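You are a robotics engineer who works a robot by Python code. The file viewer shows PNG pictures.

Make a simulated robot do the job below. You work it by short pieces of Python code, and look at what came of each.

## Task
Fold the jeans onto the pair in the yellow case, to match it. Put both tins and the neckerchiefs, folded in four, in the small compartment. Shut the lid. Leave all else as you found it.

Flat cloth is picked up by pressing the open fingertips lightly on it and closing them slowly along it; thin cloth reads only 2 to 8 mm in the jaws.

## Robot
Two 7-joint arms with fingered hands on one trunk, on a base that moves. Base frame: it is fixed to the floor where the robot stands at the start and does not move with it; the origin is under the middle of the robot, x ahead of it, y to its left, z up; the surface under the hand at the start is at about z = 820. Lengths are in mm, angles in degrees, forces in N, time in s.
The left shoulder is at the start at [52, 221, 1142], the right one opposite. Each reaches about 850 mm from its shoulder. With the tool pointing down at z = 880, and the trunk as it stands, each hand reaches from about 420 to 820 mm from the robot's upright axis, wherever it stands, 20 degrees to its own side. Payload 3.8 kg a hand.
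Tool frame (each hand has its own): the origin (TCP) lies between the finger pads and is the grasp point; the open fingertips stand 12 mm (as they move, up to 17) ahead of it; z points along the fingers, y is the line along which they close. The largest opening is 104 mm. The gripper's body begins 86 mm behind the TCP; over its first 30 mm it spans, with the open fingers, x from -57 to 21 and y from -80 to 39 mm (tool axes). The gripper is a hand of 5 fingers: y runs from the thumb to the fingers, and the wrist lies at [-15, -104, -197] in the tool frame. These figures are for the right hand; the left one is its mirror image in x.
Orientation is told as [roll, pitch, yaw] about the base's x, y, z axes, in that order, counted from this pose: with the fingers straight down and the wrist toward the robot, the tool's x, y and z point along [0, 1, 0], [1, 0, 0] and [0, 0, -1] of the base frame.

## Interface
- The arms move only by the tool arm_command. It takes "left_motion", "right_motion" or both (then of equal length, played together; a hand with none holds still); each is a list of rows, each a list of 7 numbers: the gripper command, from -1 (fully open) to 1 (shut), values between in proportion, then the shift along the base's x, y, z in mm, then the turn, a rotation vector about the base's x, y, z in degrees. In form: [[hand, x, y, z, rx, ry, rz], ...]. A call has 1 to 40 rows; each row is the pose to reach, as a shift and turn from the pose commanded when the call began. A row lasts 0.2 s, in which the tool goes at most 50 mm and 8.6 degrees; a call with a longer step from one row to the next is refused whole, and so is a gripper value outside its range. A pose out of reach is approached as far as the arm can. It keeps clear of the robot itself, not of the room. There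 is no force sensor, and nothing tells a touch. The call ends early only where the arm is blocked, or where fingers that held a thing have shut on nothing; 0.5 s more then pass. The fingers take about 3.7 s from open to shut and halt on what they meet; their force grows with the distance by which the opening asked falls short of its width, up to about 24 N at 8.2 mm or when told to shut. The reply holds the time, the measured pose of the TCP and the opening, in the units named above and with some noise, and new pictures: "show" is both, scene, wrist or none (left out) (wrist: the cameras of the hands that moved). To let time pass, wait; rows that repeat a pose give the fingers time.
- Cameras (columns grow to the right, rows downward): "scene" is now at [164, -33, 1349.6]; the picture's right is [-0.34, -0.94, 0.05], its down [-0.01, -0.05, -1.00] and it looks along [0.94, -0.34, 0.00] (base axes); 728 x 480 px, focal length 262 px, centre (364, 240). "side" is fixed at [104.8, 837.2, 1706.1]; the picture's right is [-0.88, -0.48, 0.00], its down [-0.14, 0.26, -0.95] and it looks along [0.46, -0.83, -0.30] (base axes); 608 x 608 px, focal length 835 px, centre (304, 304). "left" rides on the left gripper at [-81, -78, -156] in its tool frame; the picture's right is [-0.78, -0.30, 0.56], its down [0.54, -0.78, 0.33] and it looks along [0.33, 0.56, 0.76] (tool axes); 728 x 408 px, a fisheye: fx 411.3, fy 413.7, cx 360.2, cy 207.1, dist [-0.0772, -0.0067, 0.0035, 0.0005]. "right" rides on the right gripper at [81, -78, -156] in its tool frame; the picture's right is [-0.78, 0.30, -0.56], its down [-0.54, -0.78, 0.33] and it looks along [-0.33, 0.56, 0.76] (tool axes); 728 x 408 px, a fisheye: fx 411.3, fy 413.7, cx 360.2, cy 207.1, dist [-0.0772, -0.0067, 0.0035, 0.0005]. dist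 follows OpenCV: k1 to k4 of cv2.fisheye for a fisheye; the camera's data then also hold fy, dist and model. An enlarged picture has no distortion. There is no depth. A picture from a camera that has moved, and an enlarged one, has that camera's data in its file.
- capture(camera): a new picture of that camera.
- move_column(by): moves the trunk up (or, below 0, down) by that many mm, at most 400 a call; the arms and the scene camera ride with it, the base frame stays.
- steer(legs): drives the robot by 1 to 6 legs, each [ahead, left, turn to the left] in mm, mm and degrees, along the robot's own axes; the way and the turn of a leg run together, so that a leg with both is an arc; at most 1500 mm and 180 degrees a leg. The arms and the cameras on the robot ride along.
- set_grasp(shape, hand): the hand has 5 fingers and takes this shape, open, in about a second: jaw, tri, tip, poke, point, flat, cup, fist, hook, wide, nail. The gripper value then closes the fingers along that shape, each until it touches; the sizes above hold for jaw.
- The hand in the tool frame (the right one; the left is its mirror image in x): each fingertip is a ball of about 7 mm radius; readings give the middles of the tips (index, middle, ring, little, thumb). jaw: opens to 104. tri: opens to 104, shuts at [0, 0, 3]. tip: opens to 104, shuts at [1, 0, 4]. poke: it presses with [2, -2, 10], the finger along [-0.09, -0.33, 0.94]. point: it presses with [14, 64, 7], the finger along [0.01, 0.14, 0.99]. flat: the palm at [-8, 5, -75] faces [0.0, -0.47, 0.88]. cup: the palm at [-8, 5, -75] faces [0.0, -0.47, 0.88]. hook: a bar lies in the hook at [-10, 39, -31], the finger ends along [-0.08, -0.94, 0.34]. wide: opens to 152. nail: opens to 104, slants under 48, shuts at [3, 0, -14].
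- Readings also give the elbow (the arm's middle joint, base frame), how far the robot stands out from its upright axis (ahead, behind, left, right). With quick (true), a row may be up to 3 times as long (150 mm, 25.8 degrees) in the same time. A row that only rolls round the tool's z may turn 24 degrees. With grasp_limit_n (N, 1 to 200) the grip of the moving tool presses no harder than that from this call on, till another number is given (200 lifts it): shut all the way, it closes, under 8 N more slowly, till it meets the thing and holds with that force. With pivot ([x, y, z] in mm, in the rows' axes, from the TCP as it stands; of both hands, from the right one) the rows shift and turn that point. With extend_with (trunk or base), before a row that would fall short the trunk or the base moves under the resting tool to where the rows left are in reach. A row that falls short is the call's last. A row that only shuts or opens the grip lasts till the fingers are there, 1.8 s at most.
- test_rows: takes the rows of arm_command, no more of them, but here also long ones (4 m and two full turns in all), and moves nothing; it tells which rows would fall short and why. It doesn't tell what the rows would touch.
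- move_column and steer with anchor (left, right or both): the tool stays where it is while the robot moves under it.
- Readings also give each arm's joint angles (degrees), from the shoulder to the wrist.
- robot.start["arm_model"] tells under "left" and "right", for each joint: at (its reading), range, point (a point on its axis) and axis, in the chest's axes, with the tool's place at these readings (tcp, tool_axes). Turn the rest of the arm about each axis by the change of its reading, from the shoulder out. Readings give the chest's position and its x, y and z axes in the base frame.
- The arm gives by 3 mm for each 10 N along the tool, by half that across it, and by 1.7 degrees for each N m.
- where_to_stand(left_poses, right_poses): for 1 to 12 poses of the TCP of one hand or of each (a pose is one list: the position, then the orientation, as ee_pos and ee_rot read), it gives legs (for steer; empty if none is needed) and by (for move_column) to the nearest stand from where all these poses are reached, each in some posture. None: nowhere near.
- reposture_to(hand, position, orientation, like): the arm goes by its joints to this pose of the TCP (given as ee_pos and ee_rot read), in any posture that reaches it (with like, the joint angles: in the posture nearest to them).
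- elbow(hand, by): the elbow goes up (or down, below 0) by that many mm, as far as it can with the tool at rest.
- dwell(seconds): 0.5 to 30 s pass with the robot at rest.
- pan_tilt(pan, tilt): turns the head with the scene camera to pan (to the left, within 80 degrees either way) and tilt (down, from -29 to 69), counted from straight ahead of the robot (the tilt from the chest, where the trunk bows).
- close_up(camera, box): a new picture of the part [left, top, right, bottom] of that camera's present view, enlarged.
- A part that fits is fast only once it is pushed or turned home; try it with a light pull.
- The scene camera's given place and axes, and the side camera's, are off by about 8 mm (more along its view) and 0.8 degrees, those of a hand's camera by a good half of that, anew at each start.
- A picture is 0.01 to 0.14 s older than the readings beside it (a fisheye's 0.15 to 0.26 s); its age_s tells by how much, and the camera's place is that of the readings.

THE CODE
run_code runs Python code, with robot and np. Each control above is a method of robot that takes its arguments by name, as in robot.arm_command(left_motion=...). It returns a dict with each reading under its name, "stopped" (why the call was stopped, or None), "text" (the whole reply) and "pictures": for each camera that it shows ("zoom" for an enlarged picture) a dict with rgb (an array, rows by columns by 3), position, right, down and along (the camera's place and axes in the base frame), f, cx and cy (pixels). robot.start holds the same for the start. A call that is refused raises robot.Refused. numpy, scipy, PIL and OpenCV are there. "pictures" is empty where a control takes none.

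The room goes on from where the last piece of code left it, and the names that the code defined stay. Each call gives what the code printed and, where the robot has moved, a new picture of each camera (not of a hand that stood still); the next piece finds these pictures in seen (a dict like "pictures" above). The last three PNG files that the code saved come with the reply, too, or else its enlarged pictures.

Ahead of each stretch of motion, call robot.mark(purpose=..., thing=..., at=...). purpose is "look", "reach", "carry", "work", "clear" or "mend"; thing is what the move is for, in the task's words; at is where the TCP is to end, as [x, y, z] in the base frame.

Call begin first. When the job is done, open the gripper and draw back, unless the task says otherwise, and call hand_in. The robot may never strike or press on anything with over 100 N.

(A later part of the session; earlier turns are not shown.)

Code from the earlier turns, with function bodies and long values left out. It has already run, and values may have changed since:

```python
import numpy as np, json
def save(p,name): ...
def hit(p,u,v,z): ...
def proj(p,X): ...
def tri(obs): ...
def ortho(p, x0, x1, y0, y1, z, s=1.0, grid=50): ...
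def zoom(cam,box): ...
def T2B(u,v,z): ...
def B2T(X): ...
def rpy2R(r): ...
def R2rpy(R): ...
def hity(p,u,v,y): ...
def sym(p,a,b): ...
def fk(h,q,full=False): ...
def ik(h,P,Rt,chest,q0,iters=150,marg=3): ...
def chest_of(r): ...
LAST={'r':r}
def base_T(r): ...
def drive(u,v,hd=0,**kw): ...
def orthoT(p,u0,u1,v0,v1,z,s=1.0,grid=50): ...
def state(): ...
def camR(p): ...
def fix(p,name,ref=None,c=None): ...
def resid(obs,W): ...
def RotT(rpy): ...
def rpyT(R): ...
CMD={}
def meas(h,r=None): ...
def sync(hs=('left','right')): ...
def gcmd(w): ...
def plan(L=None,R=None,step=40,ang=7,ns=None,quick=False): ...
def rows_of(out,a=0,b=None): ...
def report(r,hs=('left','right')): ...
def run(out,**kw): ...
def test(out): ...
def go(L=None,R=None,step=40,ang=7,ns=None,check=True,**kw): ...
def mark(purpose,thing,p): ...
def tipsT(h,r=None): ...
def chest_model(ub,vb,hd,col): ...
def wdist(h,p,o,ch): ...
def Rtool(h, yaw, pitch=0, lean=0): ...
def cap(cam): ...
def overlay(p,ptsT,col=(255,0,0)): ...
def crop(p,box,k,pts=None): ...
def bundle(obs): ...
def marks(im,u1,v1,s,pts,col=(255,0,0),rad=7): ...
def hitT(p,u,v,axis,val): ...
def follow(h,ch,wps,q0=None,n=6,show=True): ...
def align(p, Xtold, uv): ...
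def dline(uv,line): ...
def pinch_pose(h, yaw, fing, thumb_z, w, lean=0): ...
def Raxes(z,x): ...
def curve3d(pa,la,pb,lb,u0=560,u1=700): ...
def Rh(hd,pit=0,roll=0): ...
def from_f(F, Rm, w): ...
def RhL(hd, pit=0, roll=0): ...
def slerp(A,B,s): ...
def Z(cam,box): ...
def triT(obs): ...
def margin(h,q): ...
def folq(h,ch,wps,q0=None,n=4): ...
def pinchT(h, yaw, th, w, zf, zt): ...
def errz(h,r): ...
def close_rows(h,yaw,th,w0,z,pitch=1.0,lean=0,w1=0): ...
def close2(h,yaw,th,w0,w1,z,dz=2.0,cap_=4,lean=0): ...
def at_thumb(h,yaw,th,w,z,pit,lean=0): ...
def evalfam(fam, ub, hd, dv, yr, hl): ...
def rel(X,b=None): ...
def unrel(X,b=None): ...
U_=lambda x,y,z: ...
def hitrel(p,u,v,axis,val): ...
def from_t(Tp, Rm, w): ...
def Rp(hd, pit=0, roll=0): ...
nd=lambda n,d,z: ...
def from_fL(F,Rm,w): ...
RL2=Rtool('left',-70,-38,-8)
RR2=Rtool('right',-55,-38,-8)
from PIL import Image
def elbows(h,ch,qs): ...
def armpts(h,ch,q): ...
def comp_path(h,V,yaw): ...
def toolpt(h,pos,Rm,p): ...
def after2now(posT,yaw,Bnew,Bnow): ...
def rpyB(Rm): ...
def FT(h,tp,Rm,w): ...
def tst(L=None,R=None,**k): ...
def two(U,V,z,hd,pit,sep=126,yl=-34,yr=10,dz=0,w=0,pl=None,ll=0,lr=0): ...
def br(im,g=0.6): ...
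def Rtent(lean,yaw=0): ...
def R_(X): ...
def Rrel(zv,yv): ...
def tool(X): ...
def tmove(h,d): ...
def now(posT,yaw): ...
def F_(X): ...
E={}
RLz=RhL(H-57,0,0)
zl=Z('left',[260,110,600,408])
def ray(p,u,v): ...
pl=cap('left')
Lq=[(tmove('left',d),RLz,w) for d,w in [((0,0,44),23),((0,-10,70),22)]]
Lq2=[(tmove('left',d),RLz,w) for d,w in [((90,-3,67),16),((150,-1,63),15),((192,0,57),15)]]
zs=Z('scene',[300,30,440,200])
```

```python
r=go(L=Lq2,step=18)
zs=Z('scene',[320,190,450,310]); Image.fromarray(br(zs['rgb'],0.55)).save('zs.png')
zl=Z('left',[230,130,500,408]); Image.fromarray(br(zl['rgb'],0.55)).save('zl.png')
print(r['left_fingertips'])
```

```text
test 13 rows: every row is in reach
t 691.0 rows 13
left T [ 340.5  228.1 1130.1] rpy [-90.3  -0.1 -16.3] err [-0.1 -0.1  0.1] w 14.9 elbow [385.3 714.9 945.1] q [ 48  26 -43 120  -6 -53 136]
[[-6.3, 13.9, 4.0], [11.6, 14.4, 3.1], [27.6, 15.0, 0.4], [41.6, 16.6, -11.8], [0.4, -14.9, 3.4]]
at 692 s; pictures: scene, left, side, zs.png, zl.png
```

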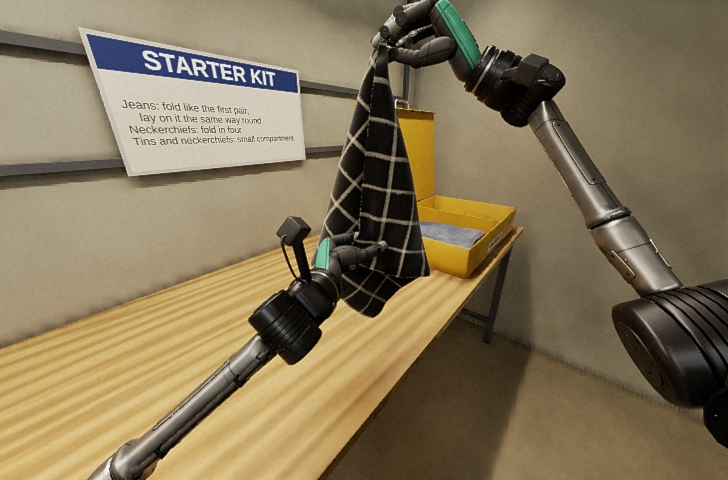

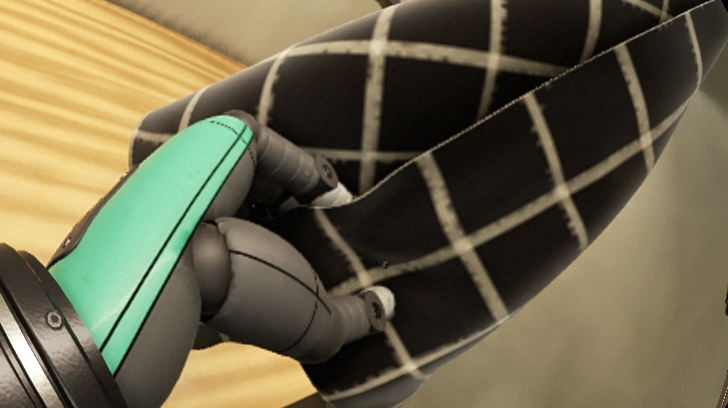

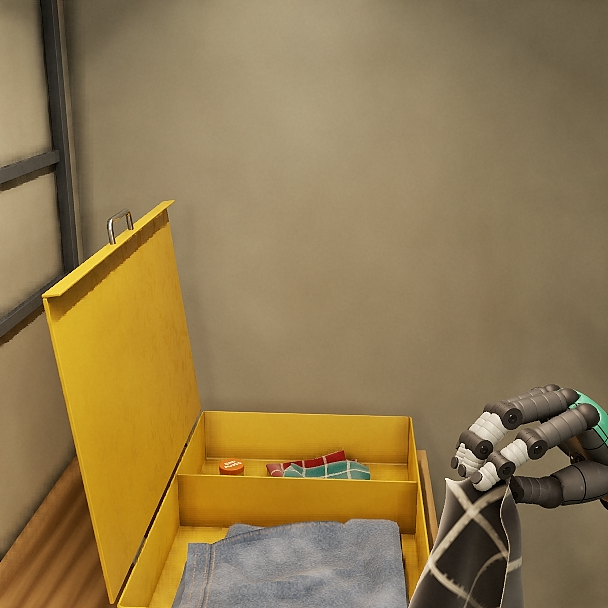

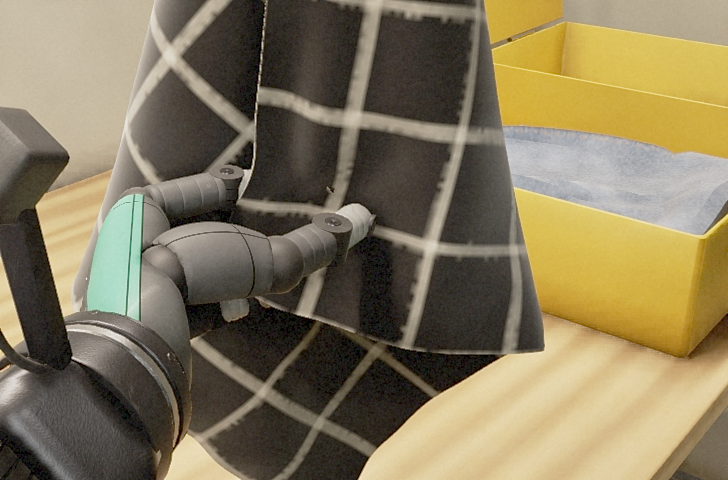

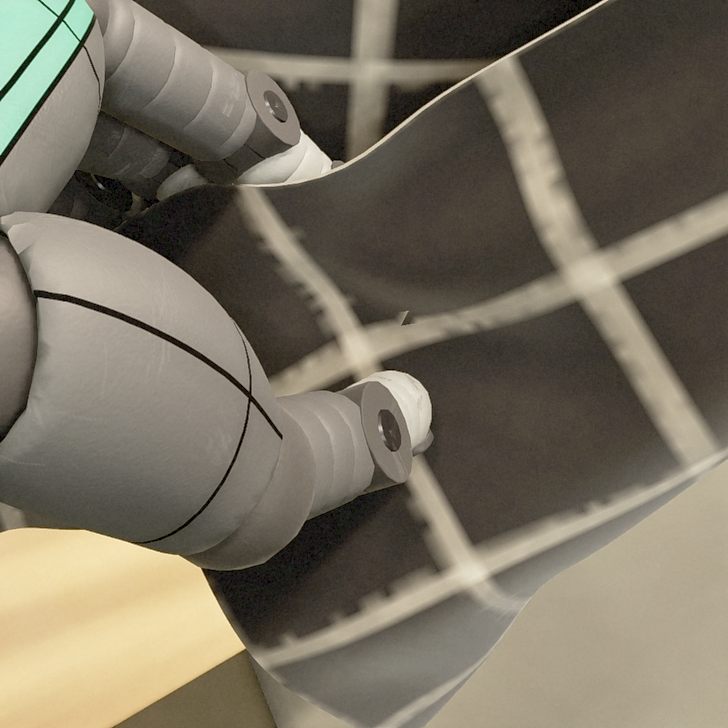

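```python
pos,Rm=CMD['left']
for n,a,b in [('L1',(250,190),(240,203)),('L2',(497,66),(257,95)),('x11',(358,352),(335,210)),('x21',(590,275),(351,119)),('x12',(468,574),(429,247)),('e2 L2',(270,660),(408,348)),('thumb',(398,405),(354,220))]:
    X,e=triT([(zl,*a),(zs,*b)]); print(n,R_(X),e,tool(X))
for u,v in ((303,314),(255,298)):
    print([tool(hitT(zs,u,v,2,z_)) for z_ in (1080,1085,1090,1095)])
```

```text
L1 [ 580.4   16.6 1135.1] [0.6 0.6] [ -5.1  20.2 -30.3]
L2 [ 584.3    8.2 1183.2] [0.7 0.7] [-53.2  18.8 -21.2]
x11 [ 584.1  -25.1 1128.2] [2.3 2.3] [1.8 0.5 6.6]
x21 [ 575.7  -31.2 1175.1] [0.7 0.7] [-45.1  -9.9   7.2]
x12 [ 558.1  -64.  1124. ] [0.4 0.4] [  6.  -42.4  25.1]
e2 L2 [ 552.9  -56.8 1079.3] [0.9 0.9] [ 50.7 -42.9  16.2]
thumb [ 572.6  -33.1 1130.4] [0.3 0.3] [ -0.4 -13.5   7.1]
[array([50. ,  5.5, -6.5]), array([ 45. ,  -2. , -11.6]), array([ 40. ,  -9.5, -16.8]), array([ 35., -17., -22.])]
[array([ 50. ,  31. , -16.5]), array([ 45. ,  23. , -21.5]), array([ 40. ,  14.9, -26.4]), array([ 35. ,   6.9, -31.4])]
at 692 s; pictures: none, as the robot has not moved
```

```python
p1=tmove('left',(16,6,-17))
r=go(L=[(p1,RLz,12),(p1,RLz,0),(p1,RLz,0)],ns=[3,2,2],grasp_limit_n=15)
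zs=Z('scene',[320,190,450,310]); Image.fromarray(br(zs['rgb'],0.55)).save('zs.png')
zl=Z('left',[230,130,500,408]); Image.fromarray(br(zl['rgb'],0.55)).save('zl.png')
print(r['left_fingertips'])
```

```text
test 7 rows: every row is in reach
t 694.6 rows 7
left T [ 351.3  242.2 1114.3] rpy [-90.3   0.  -16.3] err [ 0.1 -0.6  0.3] w 4.0 elbow [390.  739.3 943. ] q [ 45  30 -42 122  -6 -51 138]
[[-7.3, 8.0, 3.2], [11.2, 5.6, 2.8], [27.5, 2.8, -0.2], [42.7, 5.9, -12.2], [0.4, -2.6, 0.4]]
at 695 s; pictures: scene, left, side, zs.png, zl.png
```

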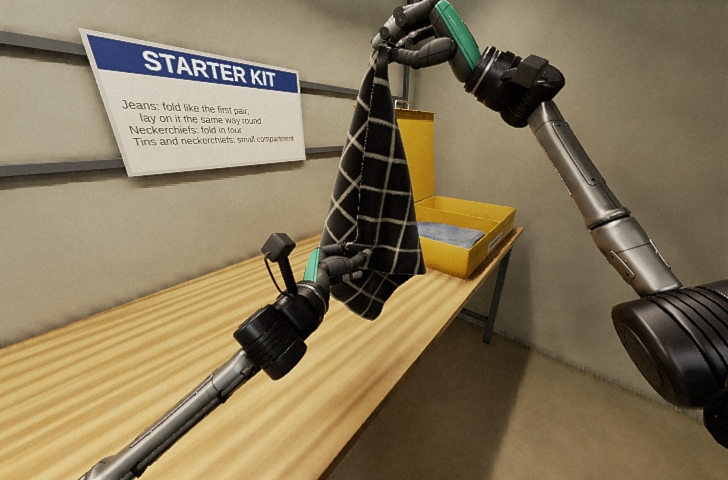

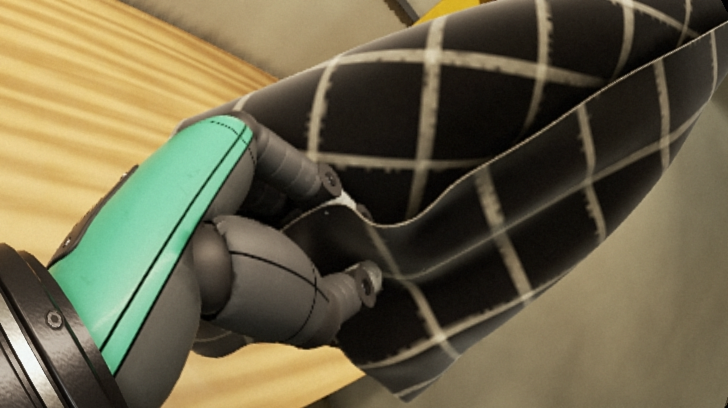

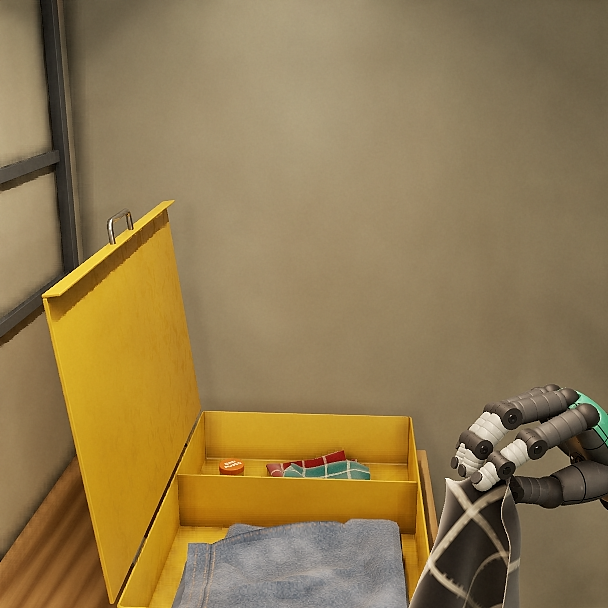

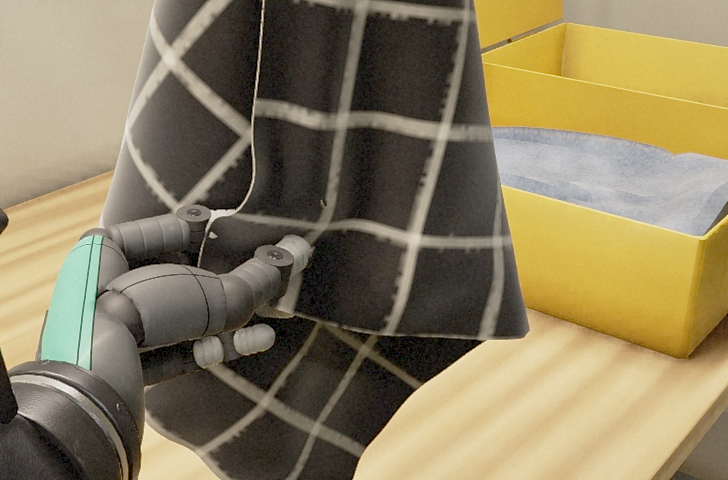

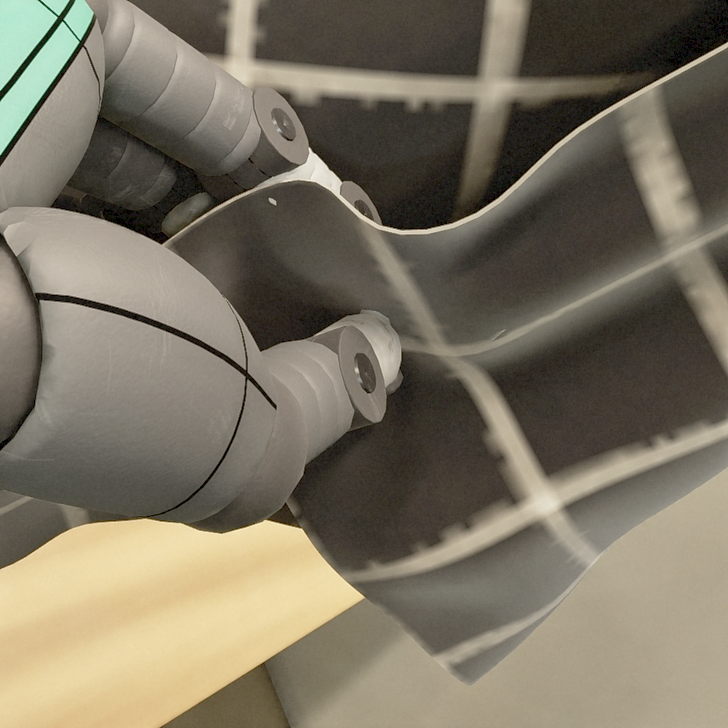

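```python
RL1=Rtool('left',-76,-54,-8); RR1=Rtool('right',-52,-52,-8)
pL1=np.array((563,335,1243.)); pR1=np.array((257,335,1255.))
pL0=B2T(CMD['left'][0]); pR0=B2T(CMD['right'][0]); Ls=[];Rs=[]
d0=pL0-pR0; d1=pL1-pR1; m0=(pL0+pR0)/2; m1=(pL1+pR1)/2
for s,mz in ((0.1,4),(0.3,12),(0.5,15),(0.75,10),(1.0,0)):
    d=d0/np.linalg.norm(d0)*(1-s)+d1/np.linalg.norm(d1)*s; d/=np.linalg.norm(d)
    sep=np.interp(s,[0,0.1,0.7,1],[np.linalg.norm(d0),303,292,np.linalg.norm(d1)]); m=m0*(1-s)+m1*s+[0,0,mz]
    Ls.append((tuple(m+d*sep/2),slerp(CMD['left'][1],RL1,s),0)); Rs.append((tuple(m-d*sep/2),slerp(CMD['right'][1],RR1,s),0))
r=state(); ch=chest_of(r)
a=folq('left',ch,[x[:2] for x in Ls],r['left_joint angles']); print(a,[armpts('left',ch,q)[3] for q in a[2]]); print(folq('right',ch,[x[:2] for x in Rs],r['right_joint angles']))
o=plan(Ls,Rs,step=20,ang=6)
if test(o):
    mark('work','black neckerchief',tuple(pL1))
    r=run(o)
    r=robot.pan_tilt(pan=0,tilt=26); LAST['r']=r
    zs=Z('scene',[220,80,470,380]); Image.fromarray(br(zs['rgb'],0.65)).save('zs.png')
```

```text
(np.float64(0.24129098169067995), 21.62622981046914, [array([ 49,  37, -42, 122,  -1, -47, 133]), array([ 56,  51, -44, 119,   9, -36, 120]), array([ 71,  61, -53, 112,  24, -23, 102]), array([104,  68, -82, 103,  60, -11,  60]), array([113,  68, -86,  97, 111, -15,  -8])]) [array([415.6, 758.3, 969.6]), array([ 447.3,  804.4, 1022.4]), array([ 463.7,  831.2, 1082.5]), array([ 464.8,  854.1, 1158.8]), array([ 462.4,  856.9, 1177.9])]
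(np.float64(0.08852310406264527), 7.94957778196229, [array([ 90,  27, -34,  77, 122, -34, -37]), array([110,  50, -65,  99,  88, -13,  20]), array([105,  55, -57, 118,  46, -36,  62]), array([107,  51, -59, 134,  33, -70,  76]), array([ 113,   34,  -69,  136,   28, -104,   84])])
test 17 rows: every row is in reach
t 699.0 rows 17
left T [ 562.5  334.4 1243.5] rpy [ -8.  -54.  -76.2] err [-0.5 -0.6  0.5] w 0.9 elbow [ 462.9  857.7 1175. ] q [112  68 -85  97 110 -16  -8]
right T [ 256.   334.  1254.8] rpy [  8.  -52.  -51.9] err [-1.  -1.  -0.2] w 0.0 elbow [-107.3  222.1 1227. ] q [ 116   35  -71  136   30 -102   86]
at 701 s; pictures: scene, right, left, side, zs.png
```

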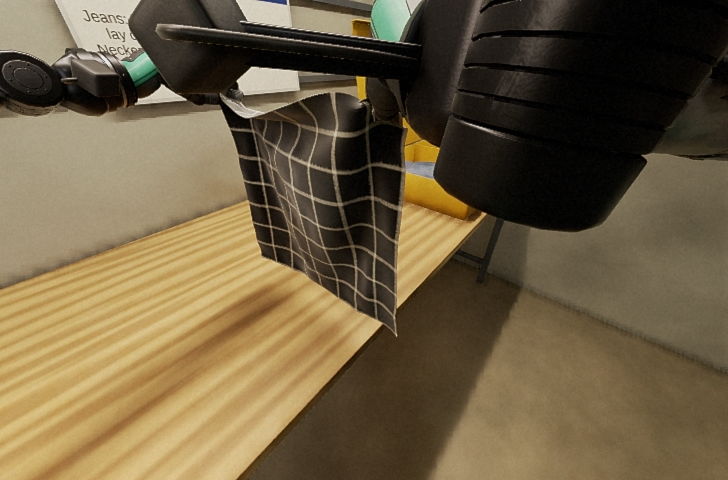

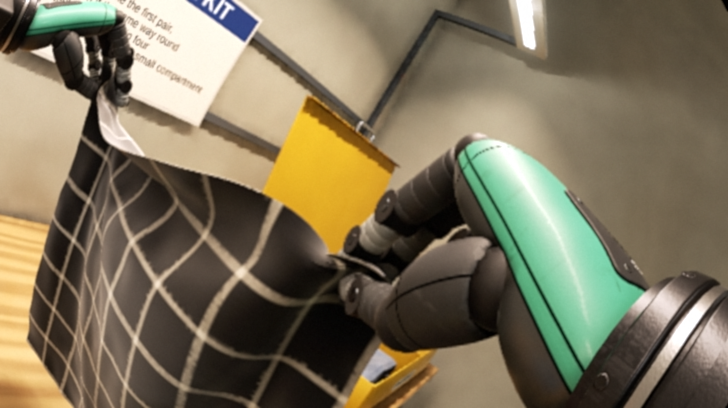

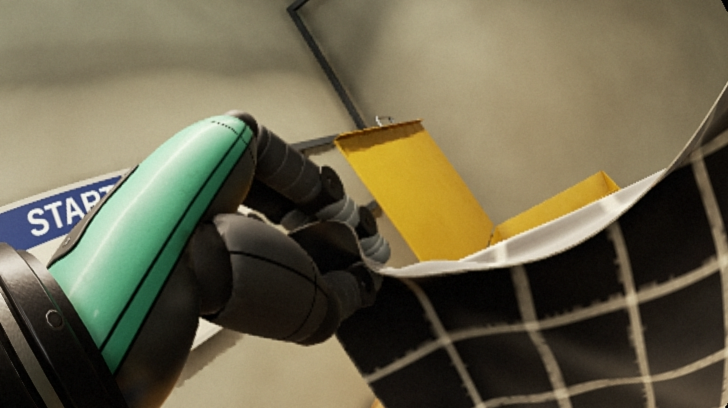

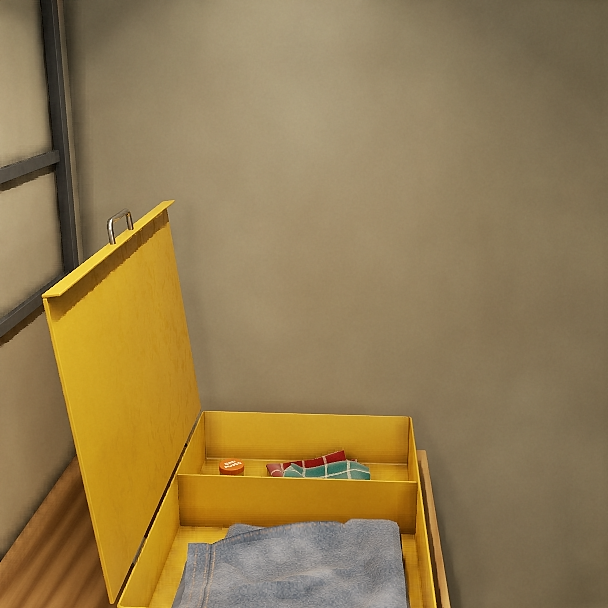

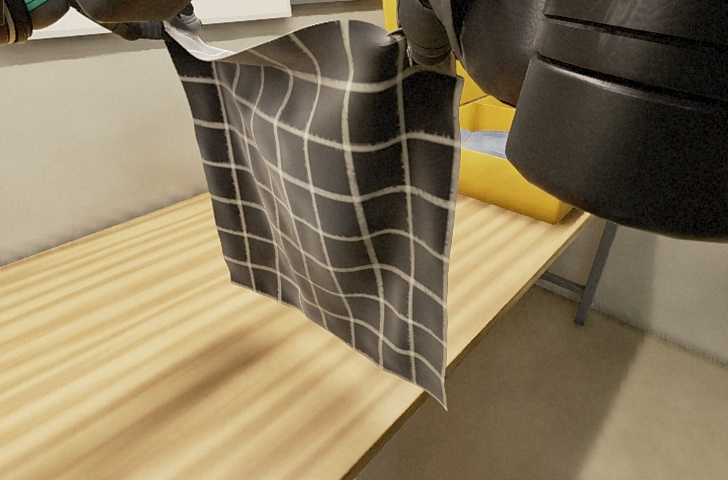

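```python
for z_ in (893,903,913): print([np.round(hitT(zs,u,v,2,z_)) for u,v in ((232,282),(300,308),(353,348),(413,380),(447,409))])
Ls=[((568,333,1178),Rtool('left',-74,-52,-8),0),((571,312,1152),Rtool('left',-72,-50,-8),0),((572,262,1118),Rtool('left',-70,-48,-8),0),((572,185,1050),Rtool('left',-65,-45,-10),0),((572,125,985),Rtool('left',-60,-42,-12),0),((572,108,946),Rtool('left',-58,-40,-14),0)]
Rs=[((257,333,1190),Rtool('right',-52,-48,-8),0),((257,313,1164),Rtool('right',-53,-46,-8),0),((257,264,1130),Rtool('right',-54,-42,-8),0),((257,188,1062),Rtool('right',-55,-35,-9),0),((257,128,997),Rtool('right',-55,-28,-10),0),((257,110,958),Rtool('right',-55,-25,-10),0)]
mark('work','black neckerchief',(572,108,946))
r=go(Ls,Rs,step=18,ang=4)
zs=Z('scene',[240,150,470,380]); Image.fromarray(br(zs['rgb'],0.65)).save('zs.png')
Image.fromarray(br(orthoT(zs,200,680,60,400,822,1.8,50),0.7)).save('o.png')
```

```text
[array([608., 336., 893.]), array([478., 306., 893.]), array([365., 312., 893.]), array([274., 302., 893.]), array([220., 309., 893.])]
[array([595., 341., 903.]), array([468., 313., 903.]), array([357., 318., 903.]), array([269., 309., 903.]), array([217., 315., 903.])]
[array([582., 347., 913.]), array([458., 319., 913.]), array([350., 324., 913.]), array([264., 315., 913.]), array([213., 322., 913.])]
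test 24 rows: every row is in reach
t 706.0 rows 24
left T [571.9 107.6 946.2] rpy [-14.  -40.3 -58. ] err [-0.1 -0.4  0.2] w 0.9 elbow [ 406.1  619.5 1059. ] q [ 80  18 -73  45  32  -9  49]
right T [256.8 109.4 957.8] rpy [ 10.3 -25.1 -55.1] err [-0.2 -0.6 -0.2] w 0.0 elbow [-213.4  212.  1112.1] q [ 89  58 -88 114  23 -56  85]
at 707 s; pictures: scene, right, left, side, zs.png, o.png
```

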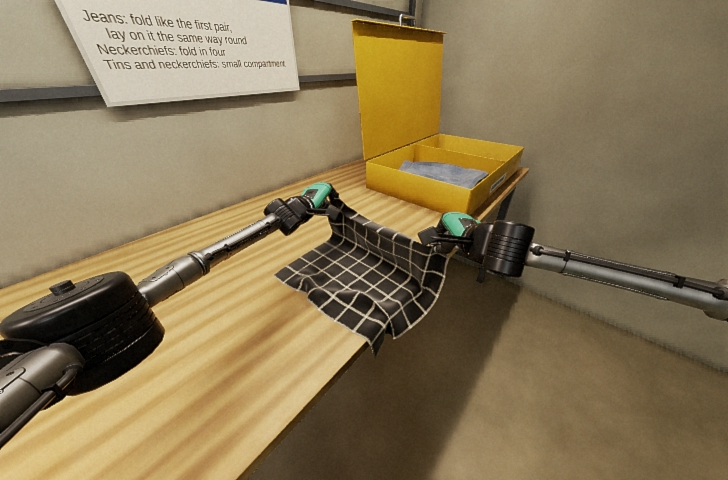

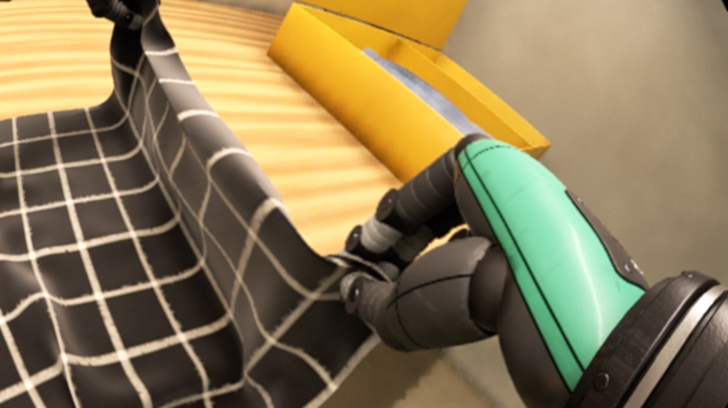

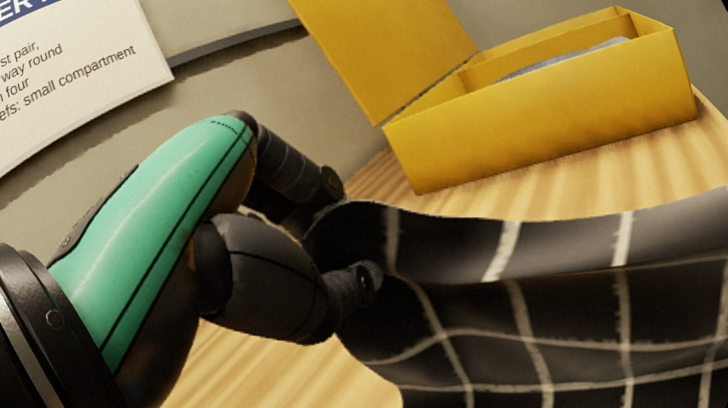

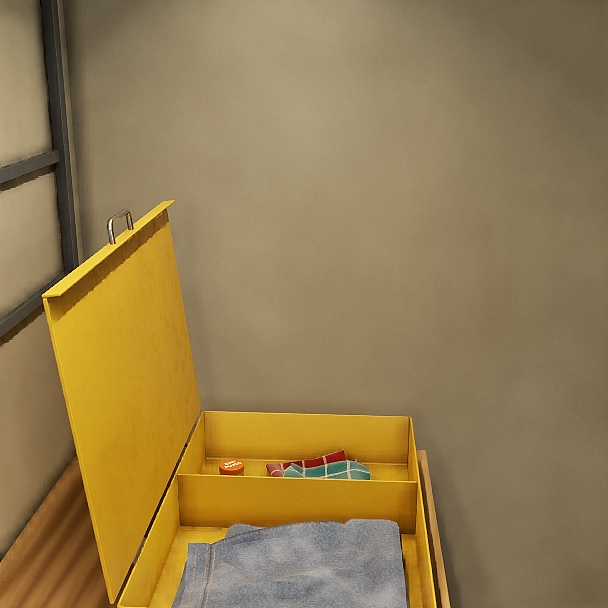

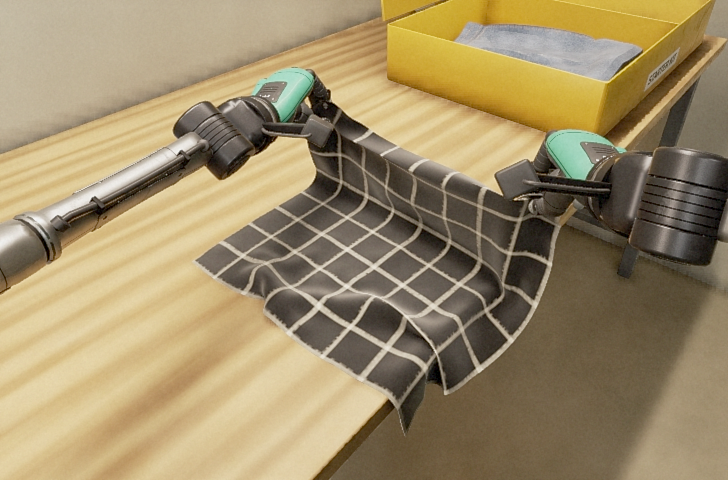

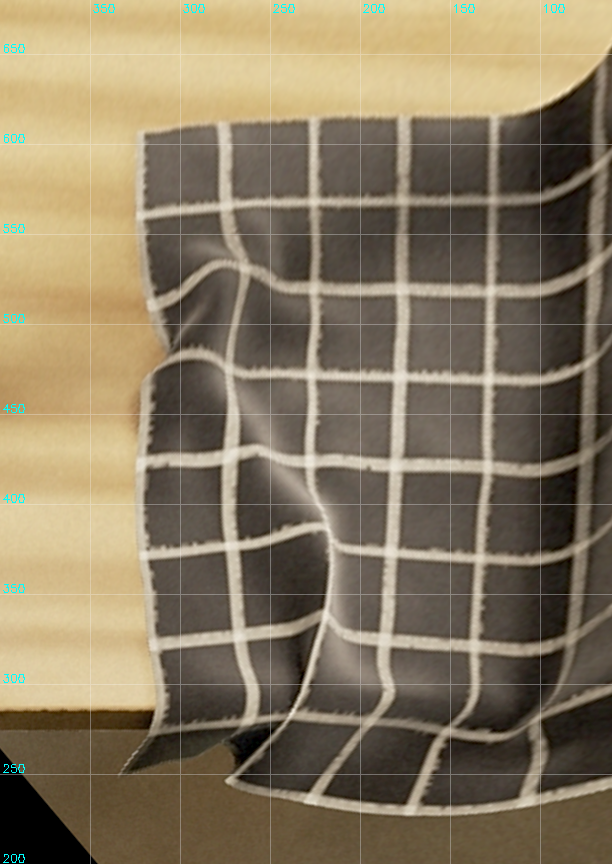

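```python
Ls=[((570,76,958),Rtool('left',-54,-42,-14),0)]; Rs=[((259,40,972),Rtool('right',-58,-28,-10),0)]
r=go(Ls,Rs,step=12,ang=4)
zs=Z('scene',[240,150,470,380]); Image.fromarray(br(zs['rgb'],0.65)).save('zs.png')
Image.fromarray(br(orthoT(zs,200,680,60,400,822,1.8,50),0.7)).save('o.png')
```

```text
test 6 rows: every row is in reach
t 708.3 rows 6
left T [569.7  75.8 957.6] rpy [-13.8 -41.9 -54.3] err [-0.3 -0.2 -0.4] w 0.9 elbow [ 369.4  576.9 1064.1] q [ 81   7 -64  31  22  -8  50]
right T [258.4  39.  971.8] rpy [ 10.2 -27.9 -58. ] err [-0.6 -1.  -0.2] w 0.0 elbow [-206.2  210.8 1117. ] q [ 91  56 -88 103  24 -49  83]
at 709 s; pictures: scene, right, left, side, zs.png, o.png
```

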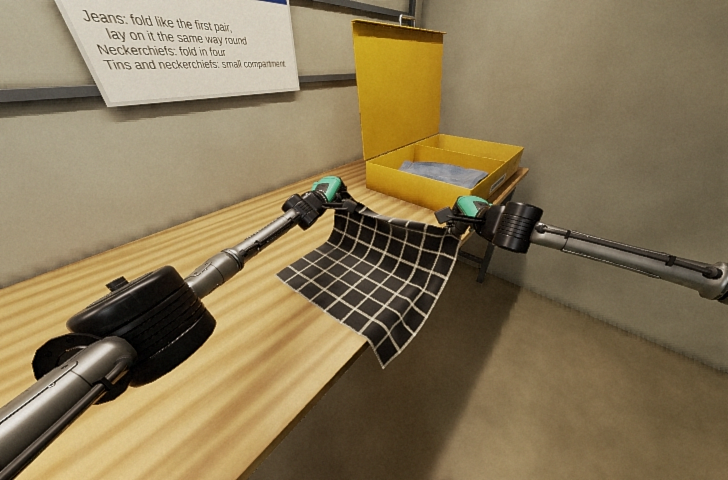

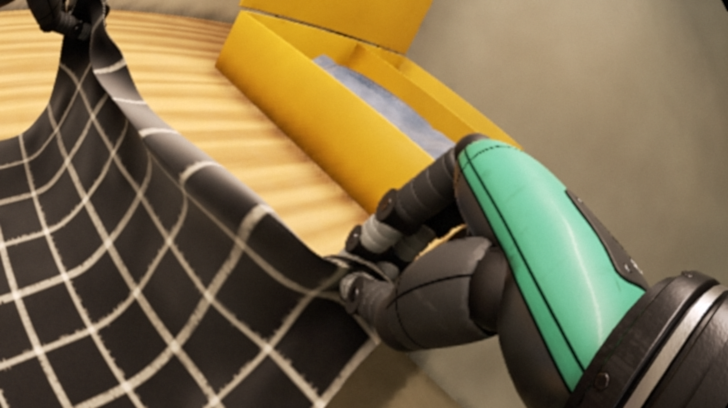

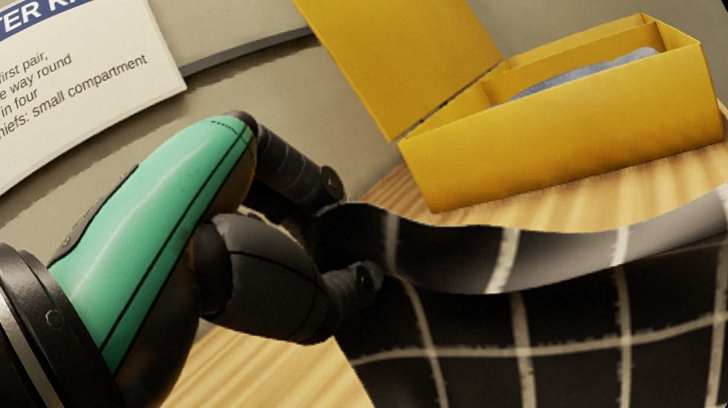

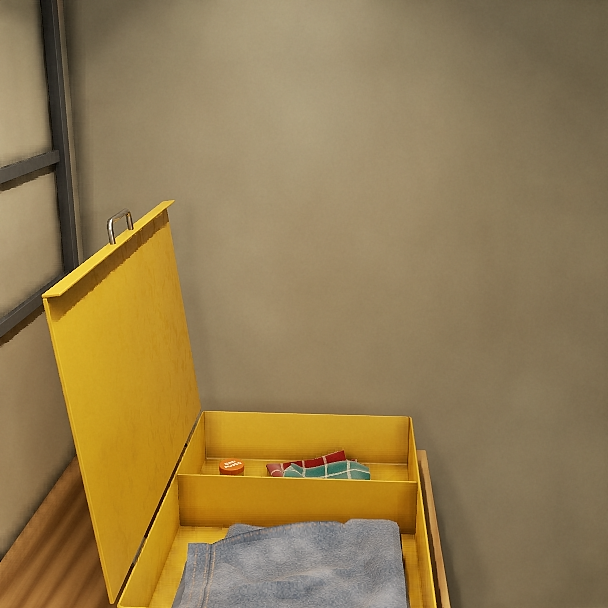

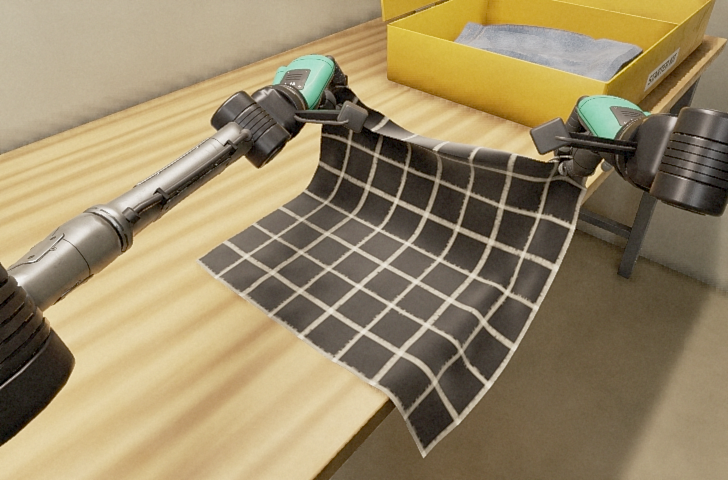

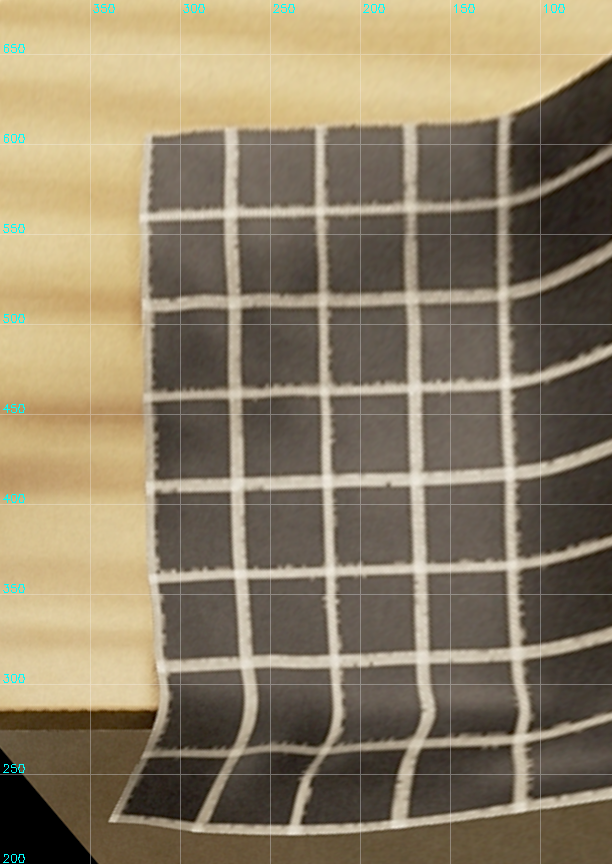

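```python
RLa=Rtool('left',-58,-40,-14); RRa=Rtool('right',-55,-25,-10)
Ls=[((574,104,944),RLa,0),((576,152,926),RLa,0),((576,202,898),slerp(RLa,RL2,0.5),0),((576,246,870),slerp(RLa,RL2,0.85),0),((576,270,852),RL2,0)]
Rs=[((253,94,957),RRa,0),((251,147,938),RRa,0),((250,201,906),slerp(RRa,RR2,0.5),0),((250,250,874),slerp(RRa,RR2,0.85),0),((250,276,852),RR2,0)]
mark('work','black neckerchief',(576,270,852))
r=go(Ls,Rs,step=28,ang=5)
zs=Z('scene',[260,215,440,365]); Image.fromarray(br(zs['rgb'],0.65)).save('zs.png')
Image.fromarray(br(orthoT(zs,200,680,60,400,824,1.8,50),0.7)).save('o.png')
```

```text
test 14 rows: every row is in reach
t 712.1 rows 14
left T [575.5 270.3 852.3] rpy [ -8.1 -38.2 -69.8] err [-0.5  0.3  0.3] w 0.9 elbow [ 449.6  776.9 1025.9] q [ 64  48 -72  77  30  -2  47]
right T [250.2 276.5 852.4] rpy [  8.2 -37.9 -55.1] err [0.2 0.5 0.4] w 0.0 elbow [-159.6  230.1 1021.9] q [  70   43 -102  126  -22  -86  107]
at 712 s; pictures: scene, right, left, side, zs.png, o.png
```

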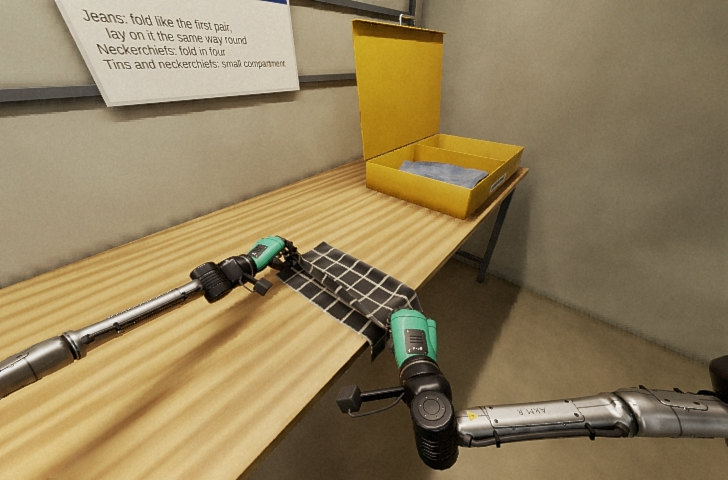

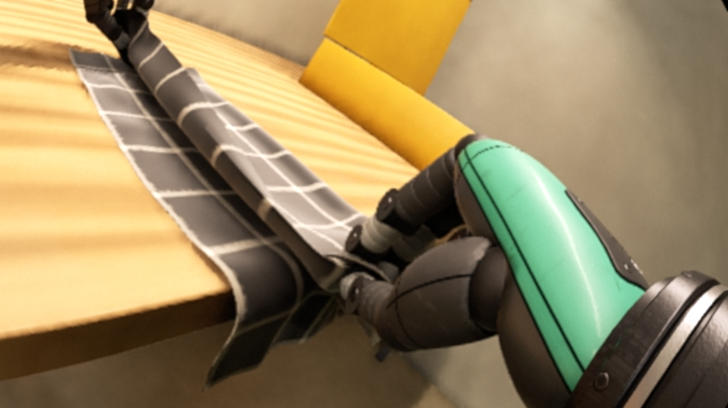

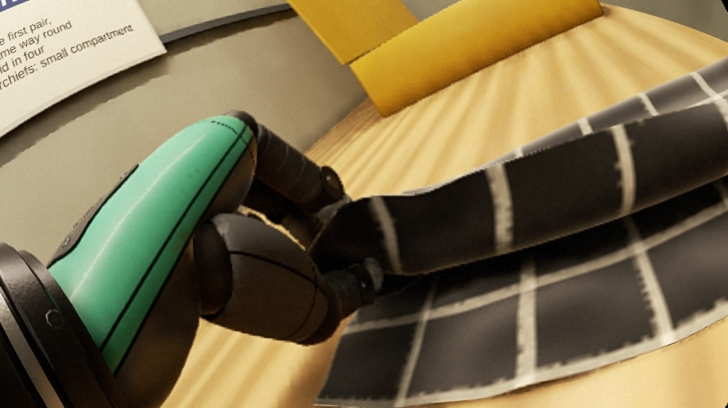

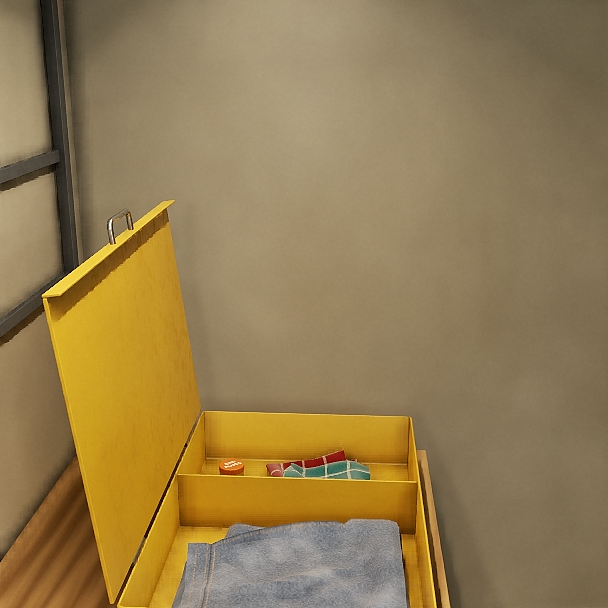

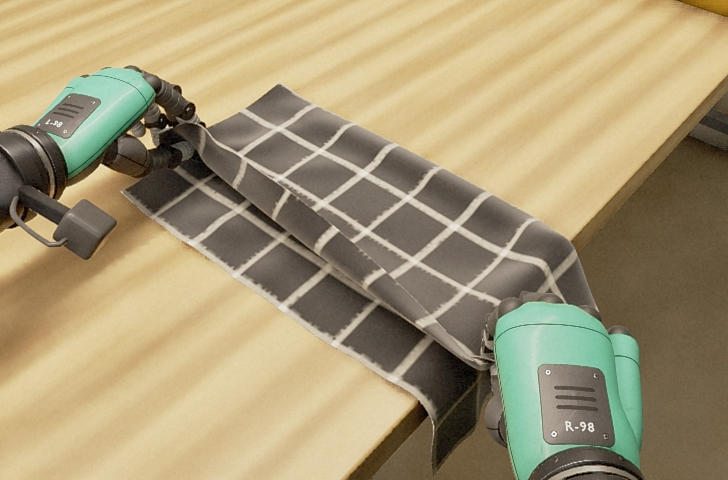

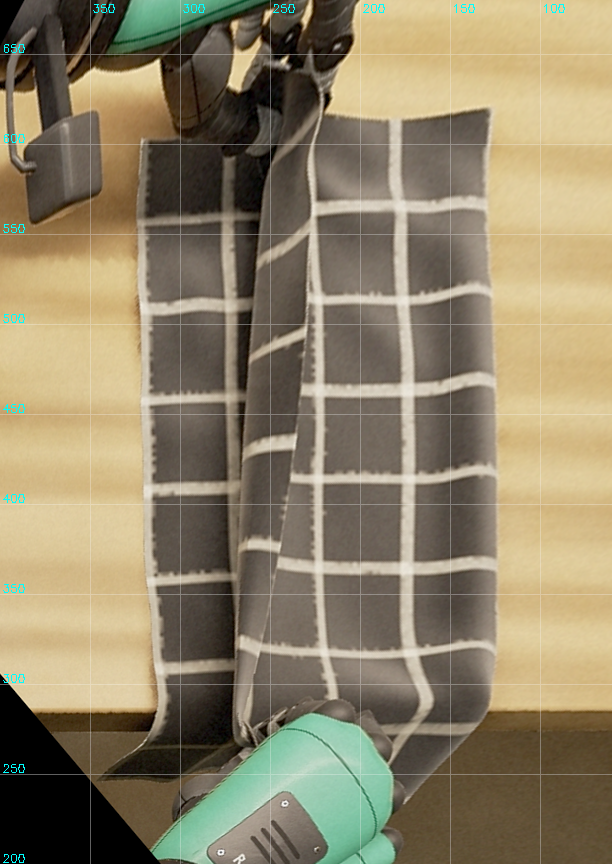

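```python
mark('clear','black neckerchief',(630,335,875))
r=go(L=[((576,271,853),RL2,20),((588,300,855),RL2,24),((628,338,875),RL2,30)],
     R=[((250,276,851),RR2,22),((234,292,845),RR2,28),((195,318,850),RR2,34)],ns=[4,3,3])
zs=Z('scene',[260,215,440,380]); Image.fromarray(br(zs['rgb'],0.65)).save('zs.png')
Image.fromarray(br(orthoT(zs,200,680,60,400,824,1.8,50),0.7)).save('o.png')
```

```text
test 10 rows: every row is in reach
t 716.3 rows 10
left T [627.3 337.8 875.4] rpy [ -8.1 -38.1 -69.7] err [-0.7 -0.2  0.4] w 31.0 elbow [ 463.9  819.7 1078. ] q [ 77  60 -90  79  32   8  56]
right T [195.  317.2 850.2] rpy [  8.1 -37.8 -55.1] err [ 0.  -0.8  0.2] w 32.9 elbow [-184.1  234.7 1017. ] q [  66   47 -108  136  -30  -94  108]
at 716 s; pictures: scene, right, left, side, zs.png, o.png
```

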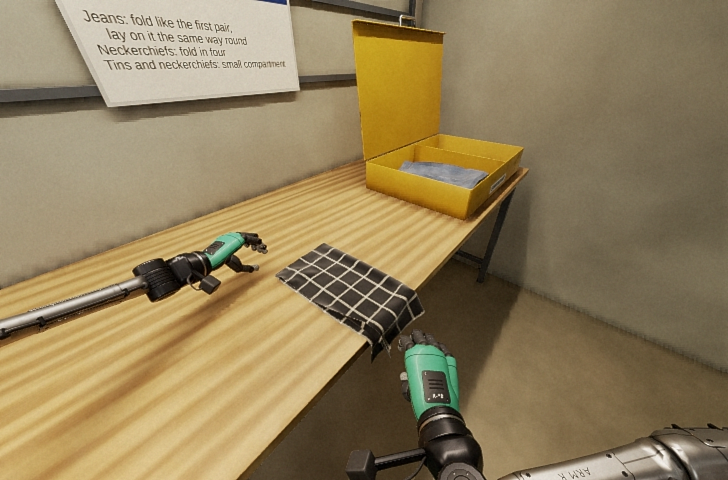

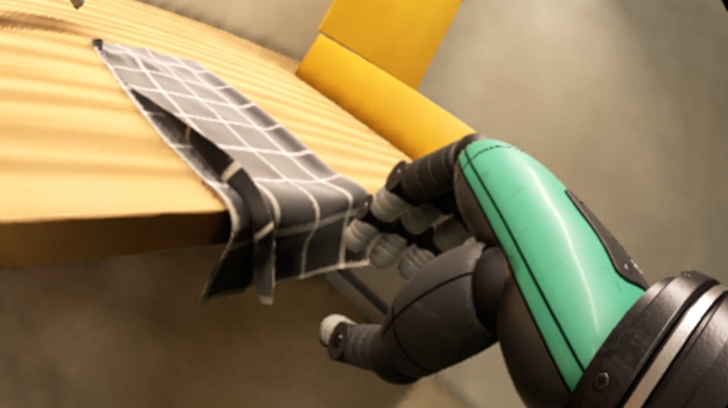

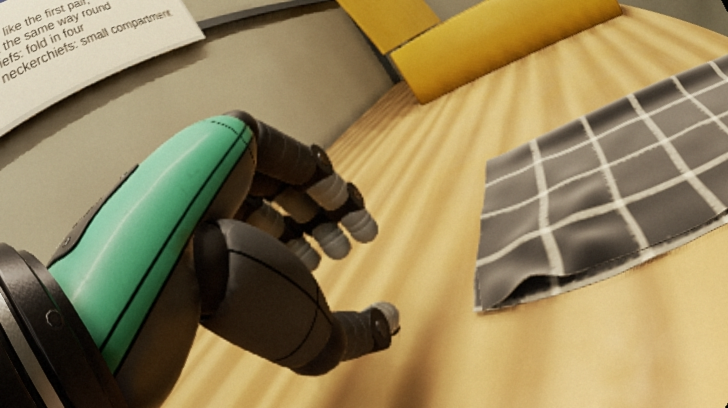

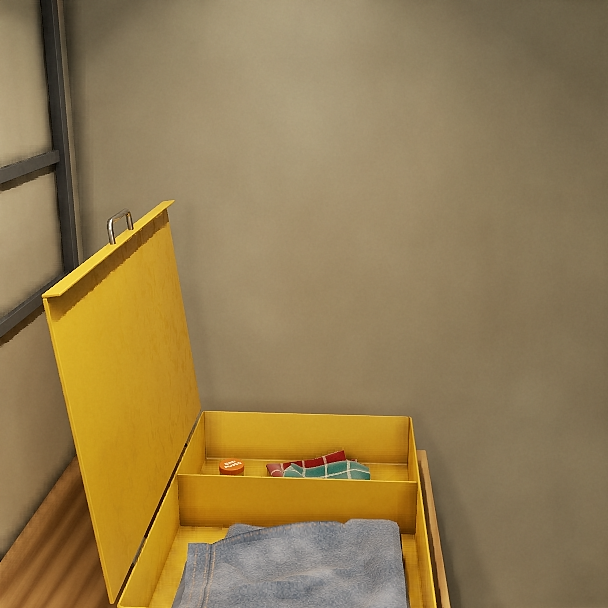

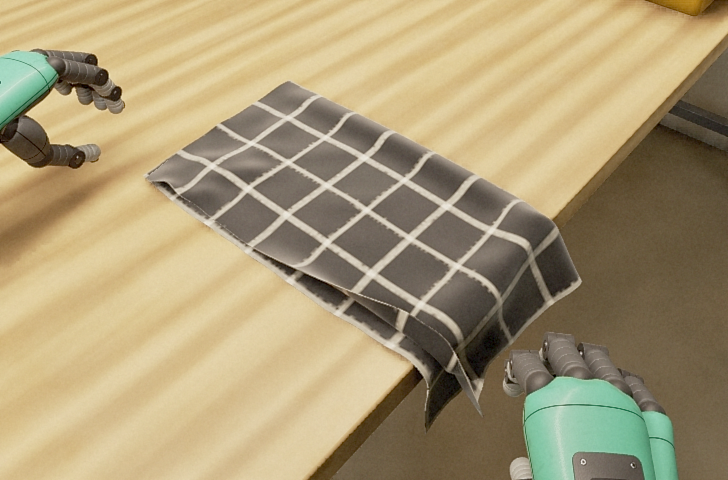

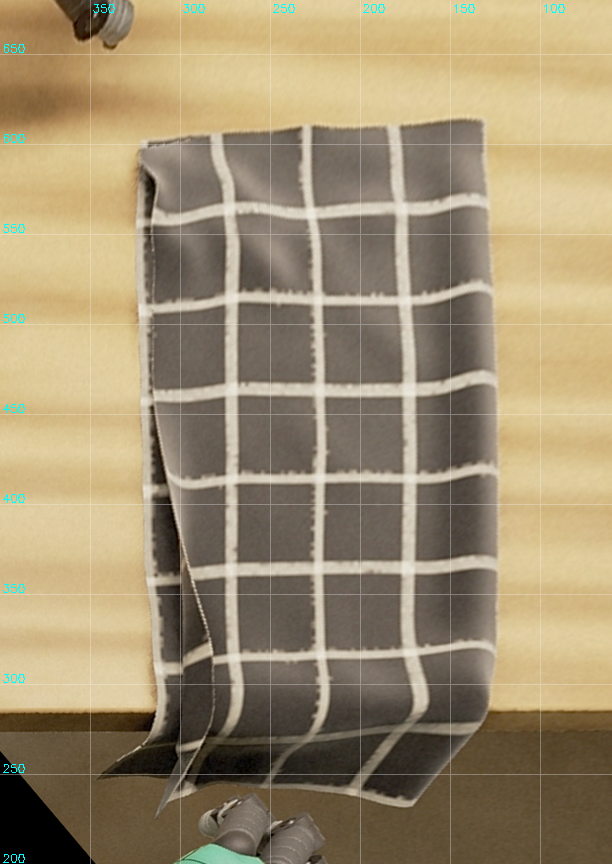

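```python
r=state(); Bnow=base_T(r); ch=chest_of(r); Bnew=(-205,250,-7); chn=chest_model(*Bnew,0)
pl,yl=after2now((315,345,995),-41,Bnew,Bnow); pr,yr=after2now((150,135,860),0,Bnew,Bnow); print(pl,yl,pr,yr)
for mid in [None,((560,380,900),Rtool('left',-60,-45,-15)),((540,370,930),Rtool('left',-55,-55,-10)),((500,380,940),Rtool('left',-60,-60,0))]:
    wps=([mid] if mid else [])+[(pl,Rtool('left',yl,-68,0))]
    a=folq('left',ch,wps,r['left_joint angles'],n=10); 
    b=folq('left',chn,[((235,360,960),Rtool('left',-42,-76,0)),((225,345,830),Rtool('left',-43,-86,0)),((280,290,800),Rtool('left',-43,-92,0))],a[2][-1])
    print(a,b)
```

```text
(np.float64(426.2994411914221), np.float64(401.1768359702152), 995) -83.4 (np.float64(162.8508085955694), np.float64(357.361108390094), 860) -42.4
(np.float64(0.014646083268835921), 17.49475113005259, [array([ -4,  51,  -6, 127,  32,   9,  16])]) (np.float64(0.036496948600142035), 14.70343384293821, [array([-27,  49,  -1, 129,  27,  30,  12]), array([-11,  37, -23,  97,  16,  60,  11]), array([  7,  23, -31,  74,  11,  68,  12])])
(np.float64(0.009208440485961908), 17.494337364742435, [array([ 21,  59, -26, 104,  28,  -5,  40]), array([ -5,  49,  -5, 127,  16,   8,  30])]) (np.float64(0.03197283323187552), 14.701171679519376, [array([-27,  42,   2, 129,  12,  28,  24]), array([-14,  30, -16,  97,   5,  59,  19]), array([  4,  18, -23,  74,   2,  68,  18])])
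(np.float64(0.010859980892720038), 17.49379179765299, [array([  8,  35,  -8, 113,   7, -13,  34]), array([ -5,  48,  -5, 127,  10,   8,  36])]) (np.float64(0.03188988327005227), 14.700255741387707, [array([-27,  39,   3, 129,   6,  28,  29]), array([-15,  27, -13,  97,   1,  59,  22]), array([  3,  16, -20,  74,  -2,  68,  20])])
(np.float64(0.014678855144915974), 17.49286275708087, [array([  0,  24,  -5, 121,  -6, -13,  29]), array([ -5,  48,  -5, 127,   7,   8,  39])]) (np.float64(0.03208999827537354), 14.699740953243548, [array([-27,  38,   3, 129,   3,  28,  32]), array([-15,  26, -12,  97,  -2,  59,  24]), array([  3,  15, -19,  74,  -4,  68,  21])])
at 716 s; pictures: none, as the robot has not moved
```

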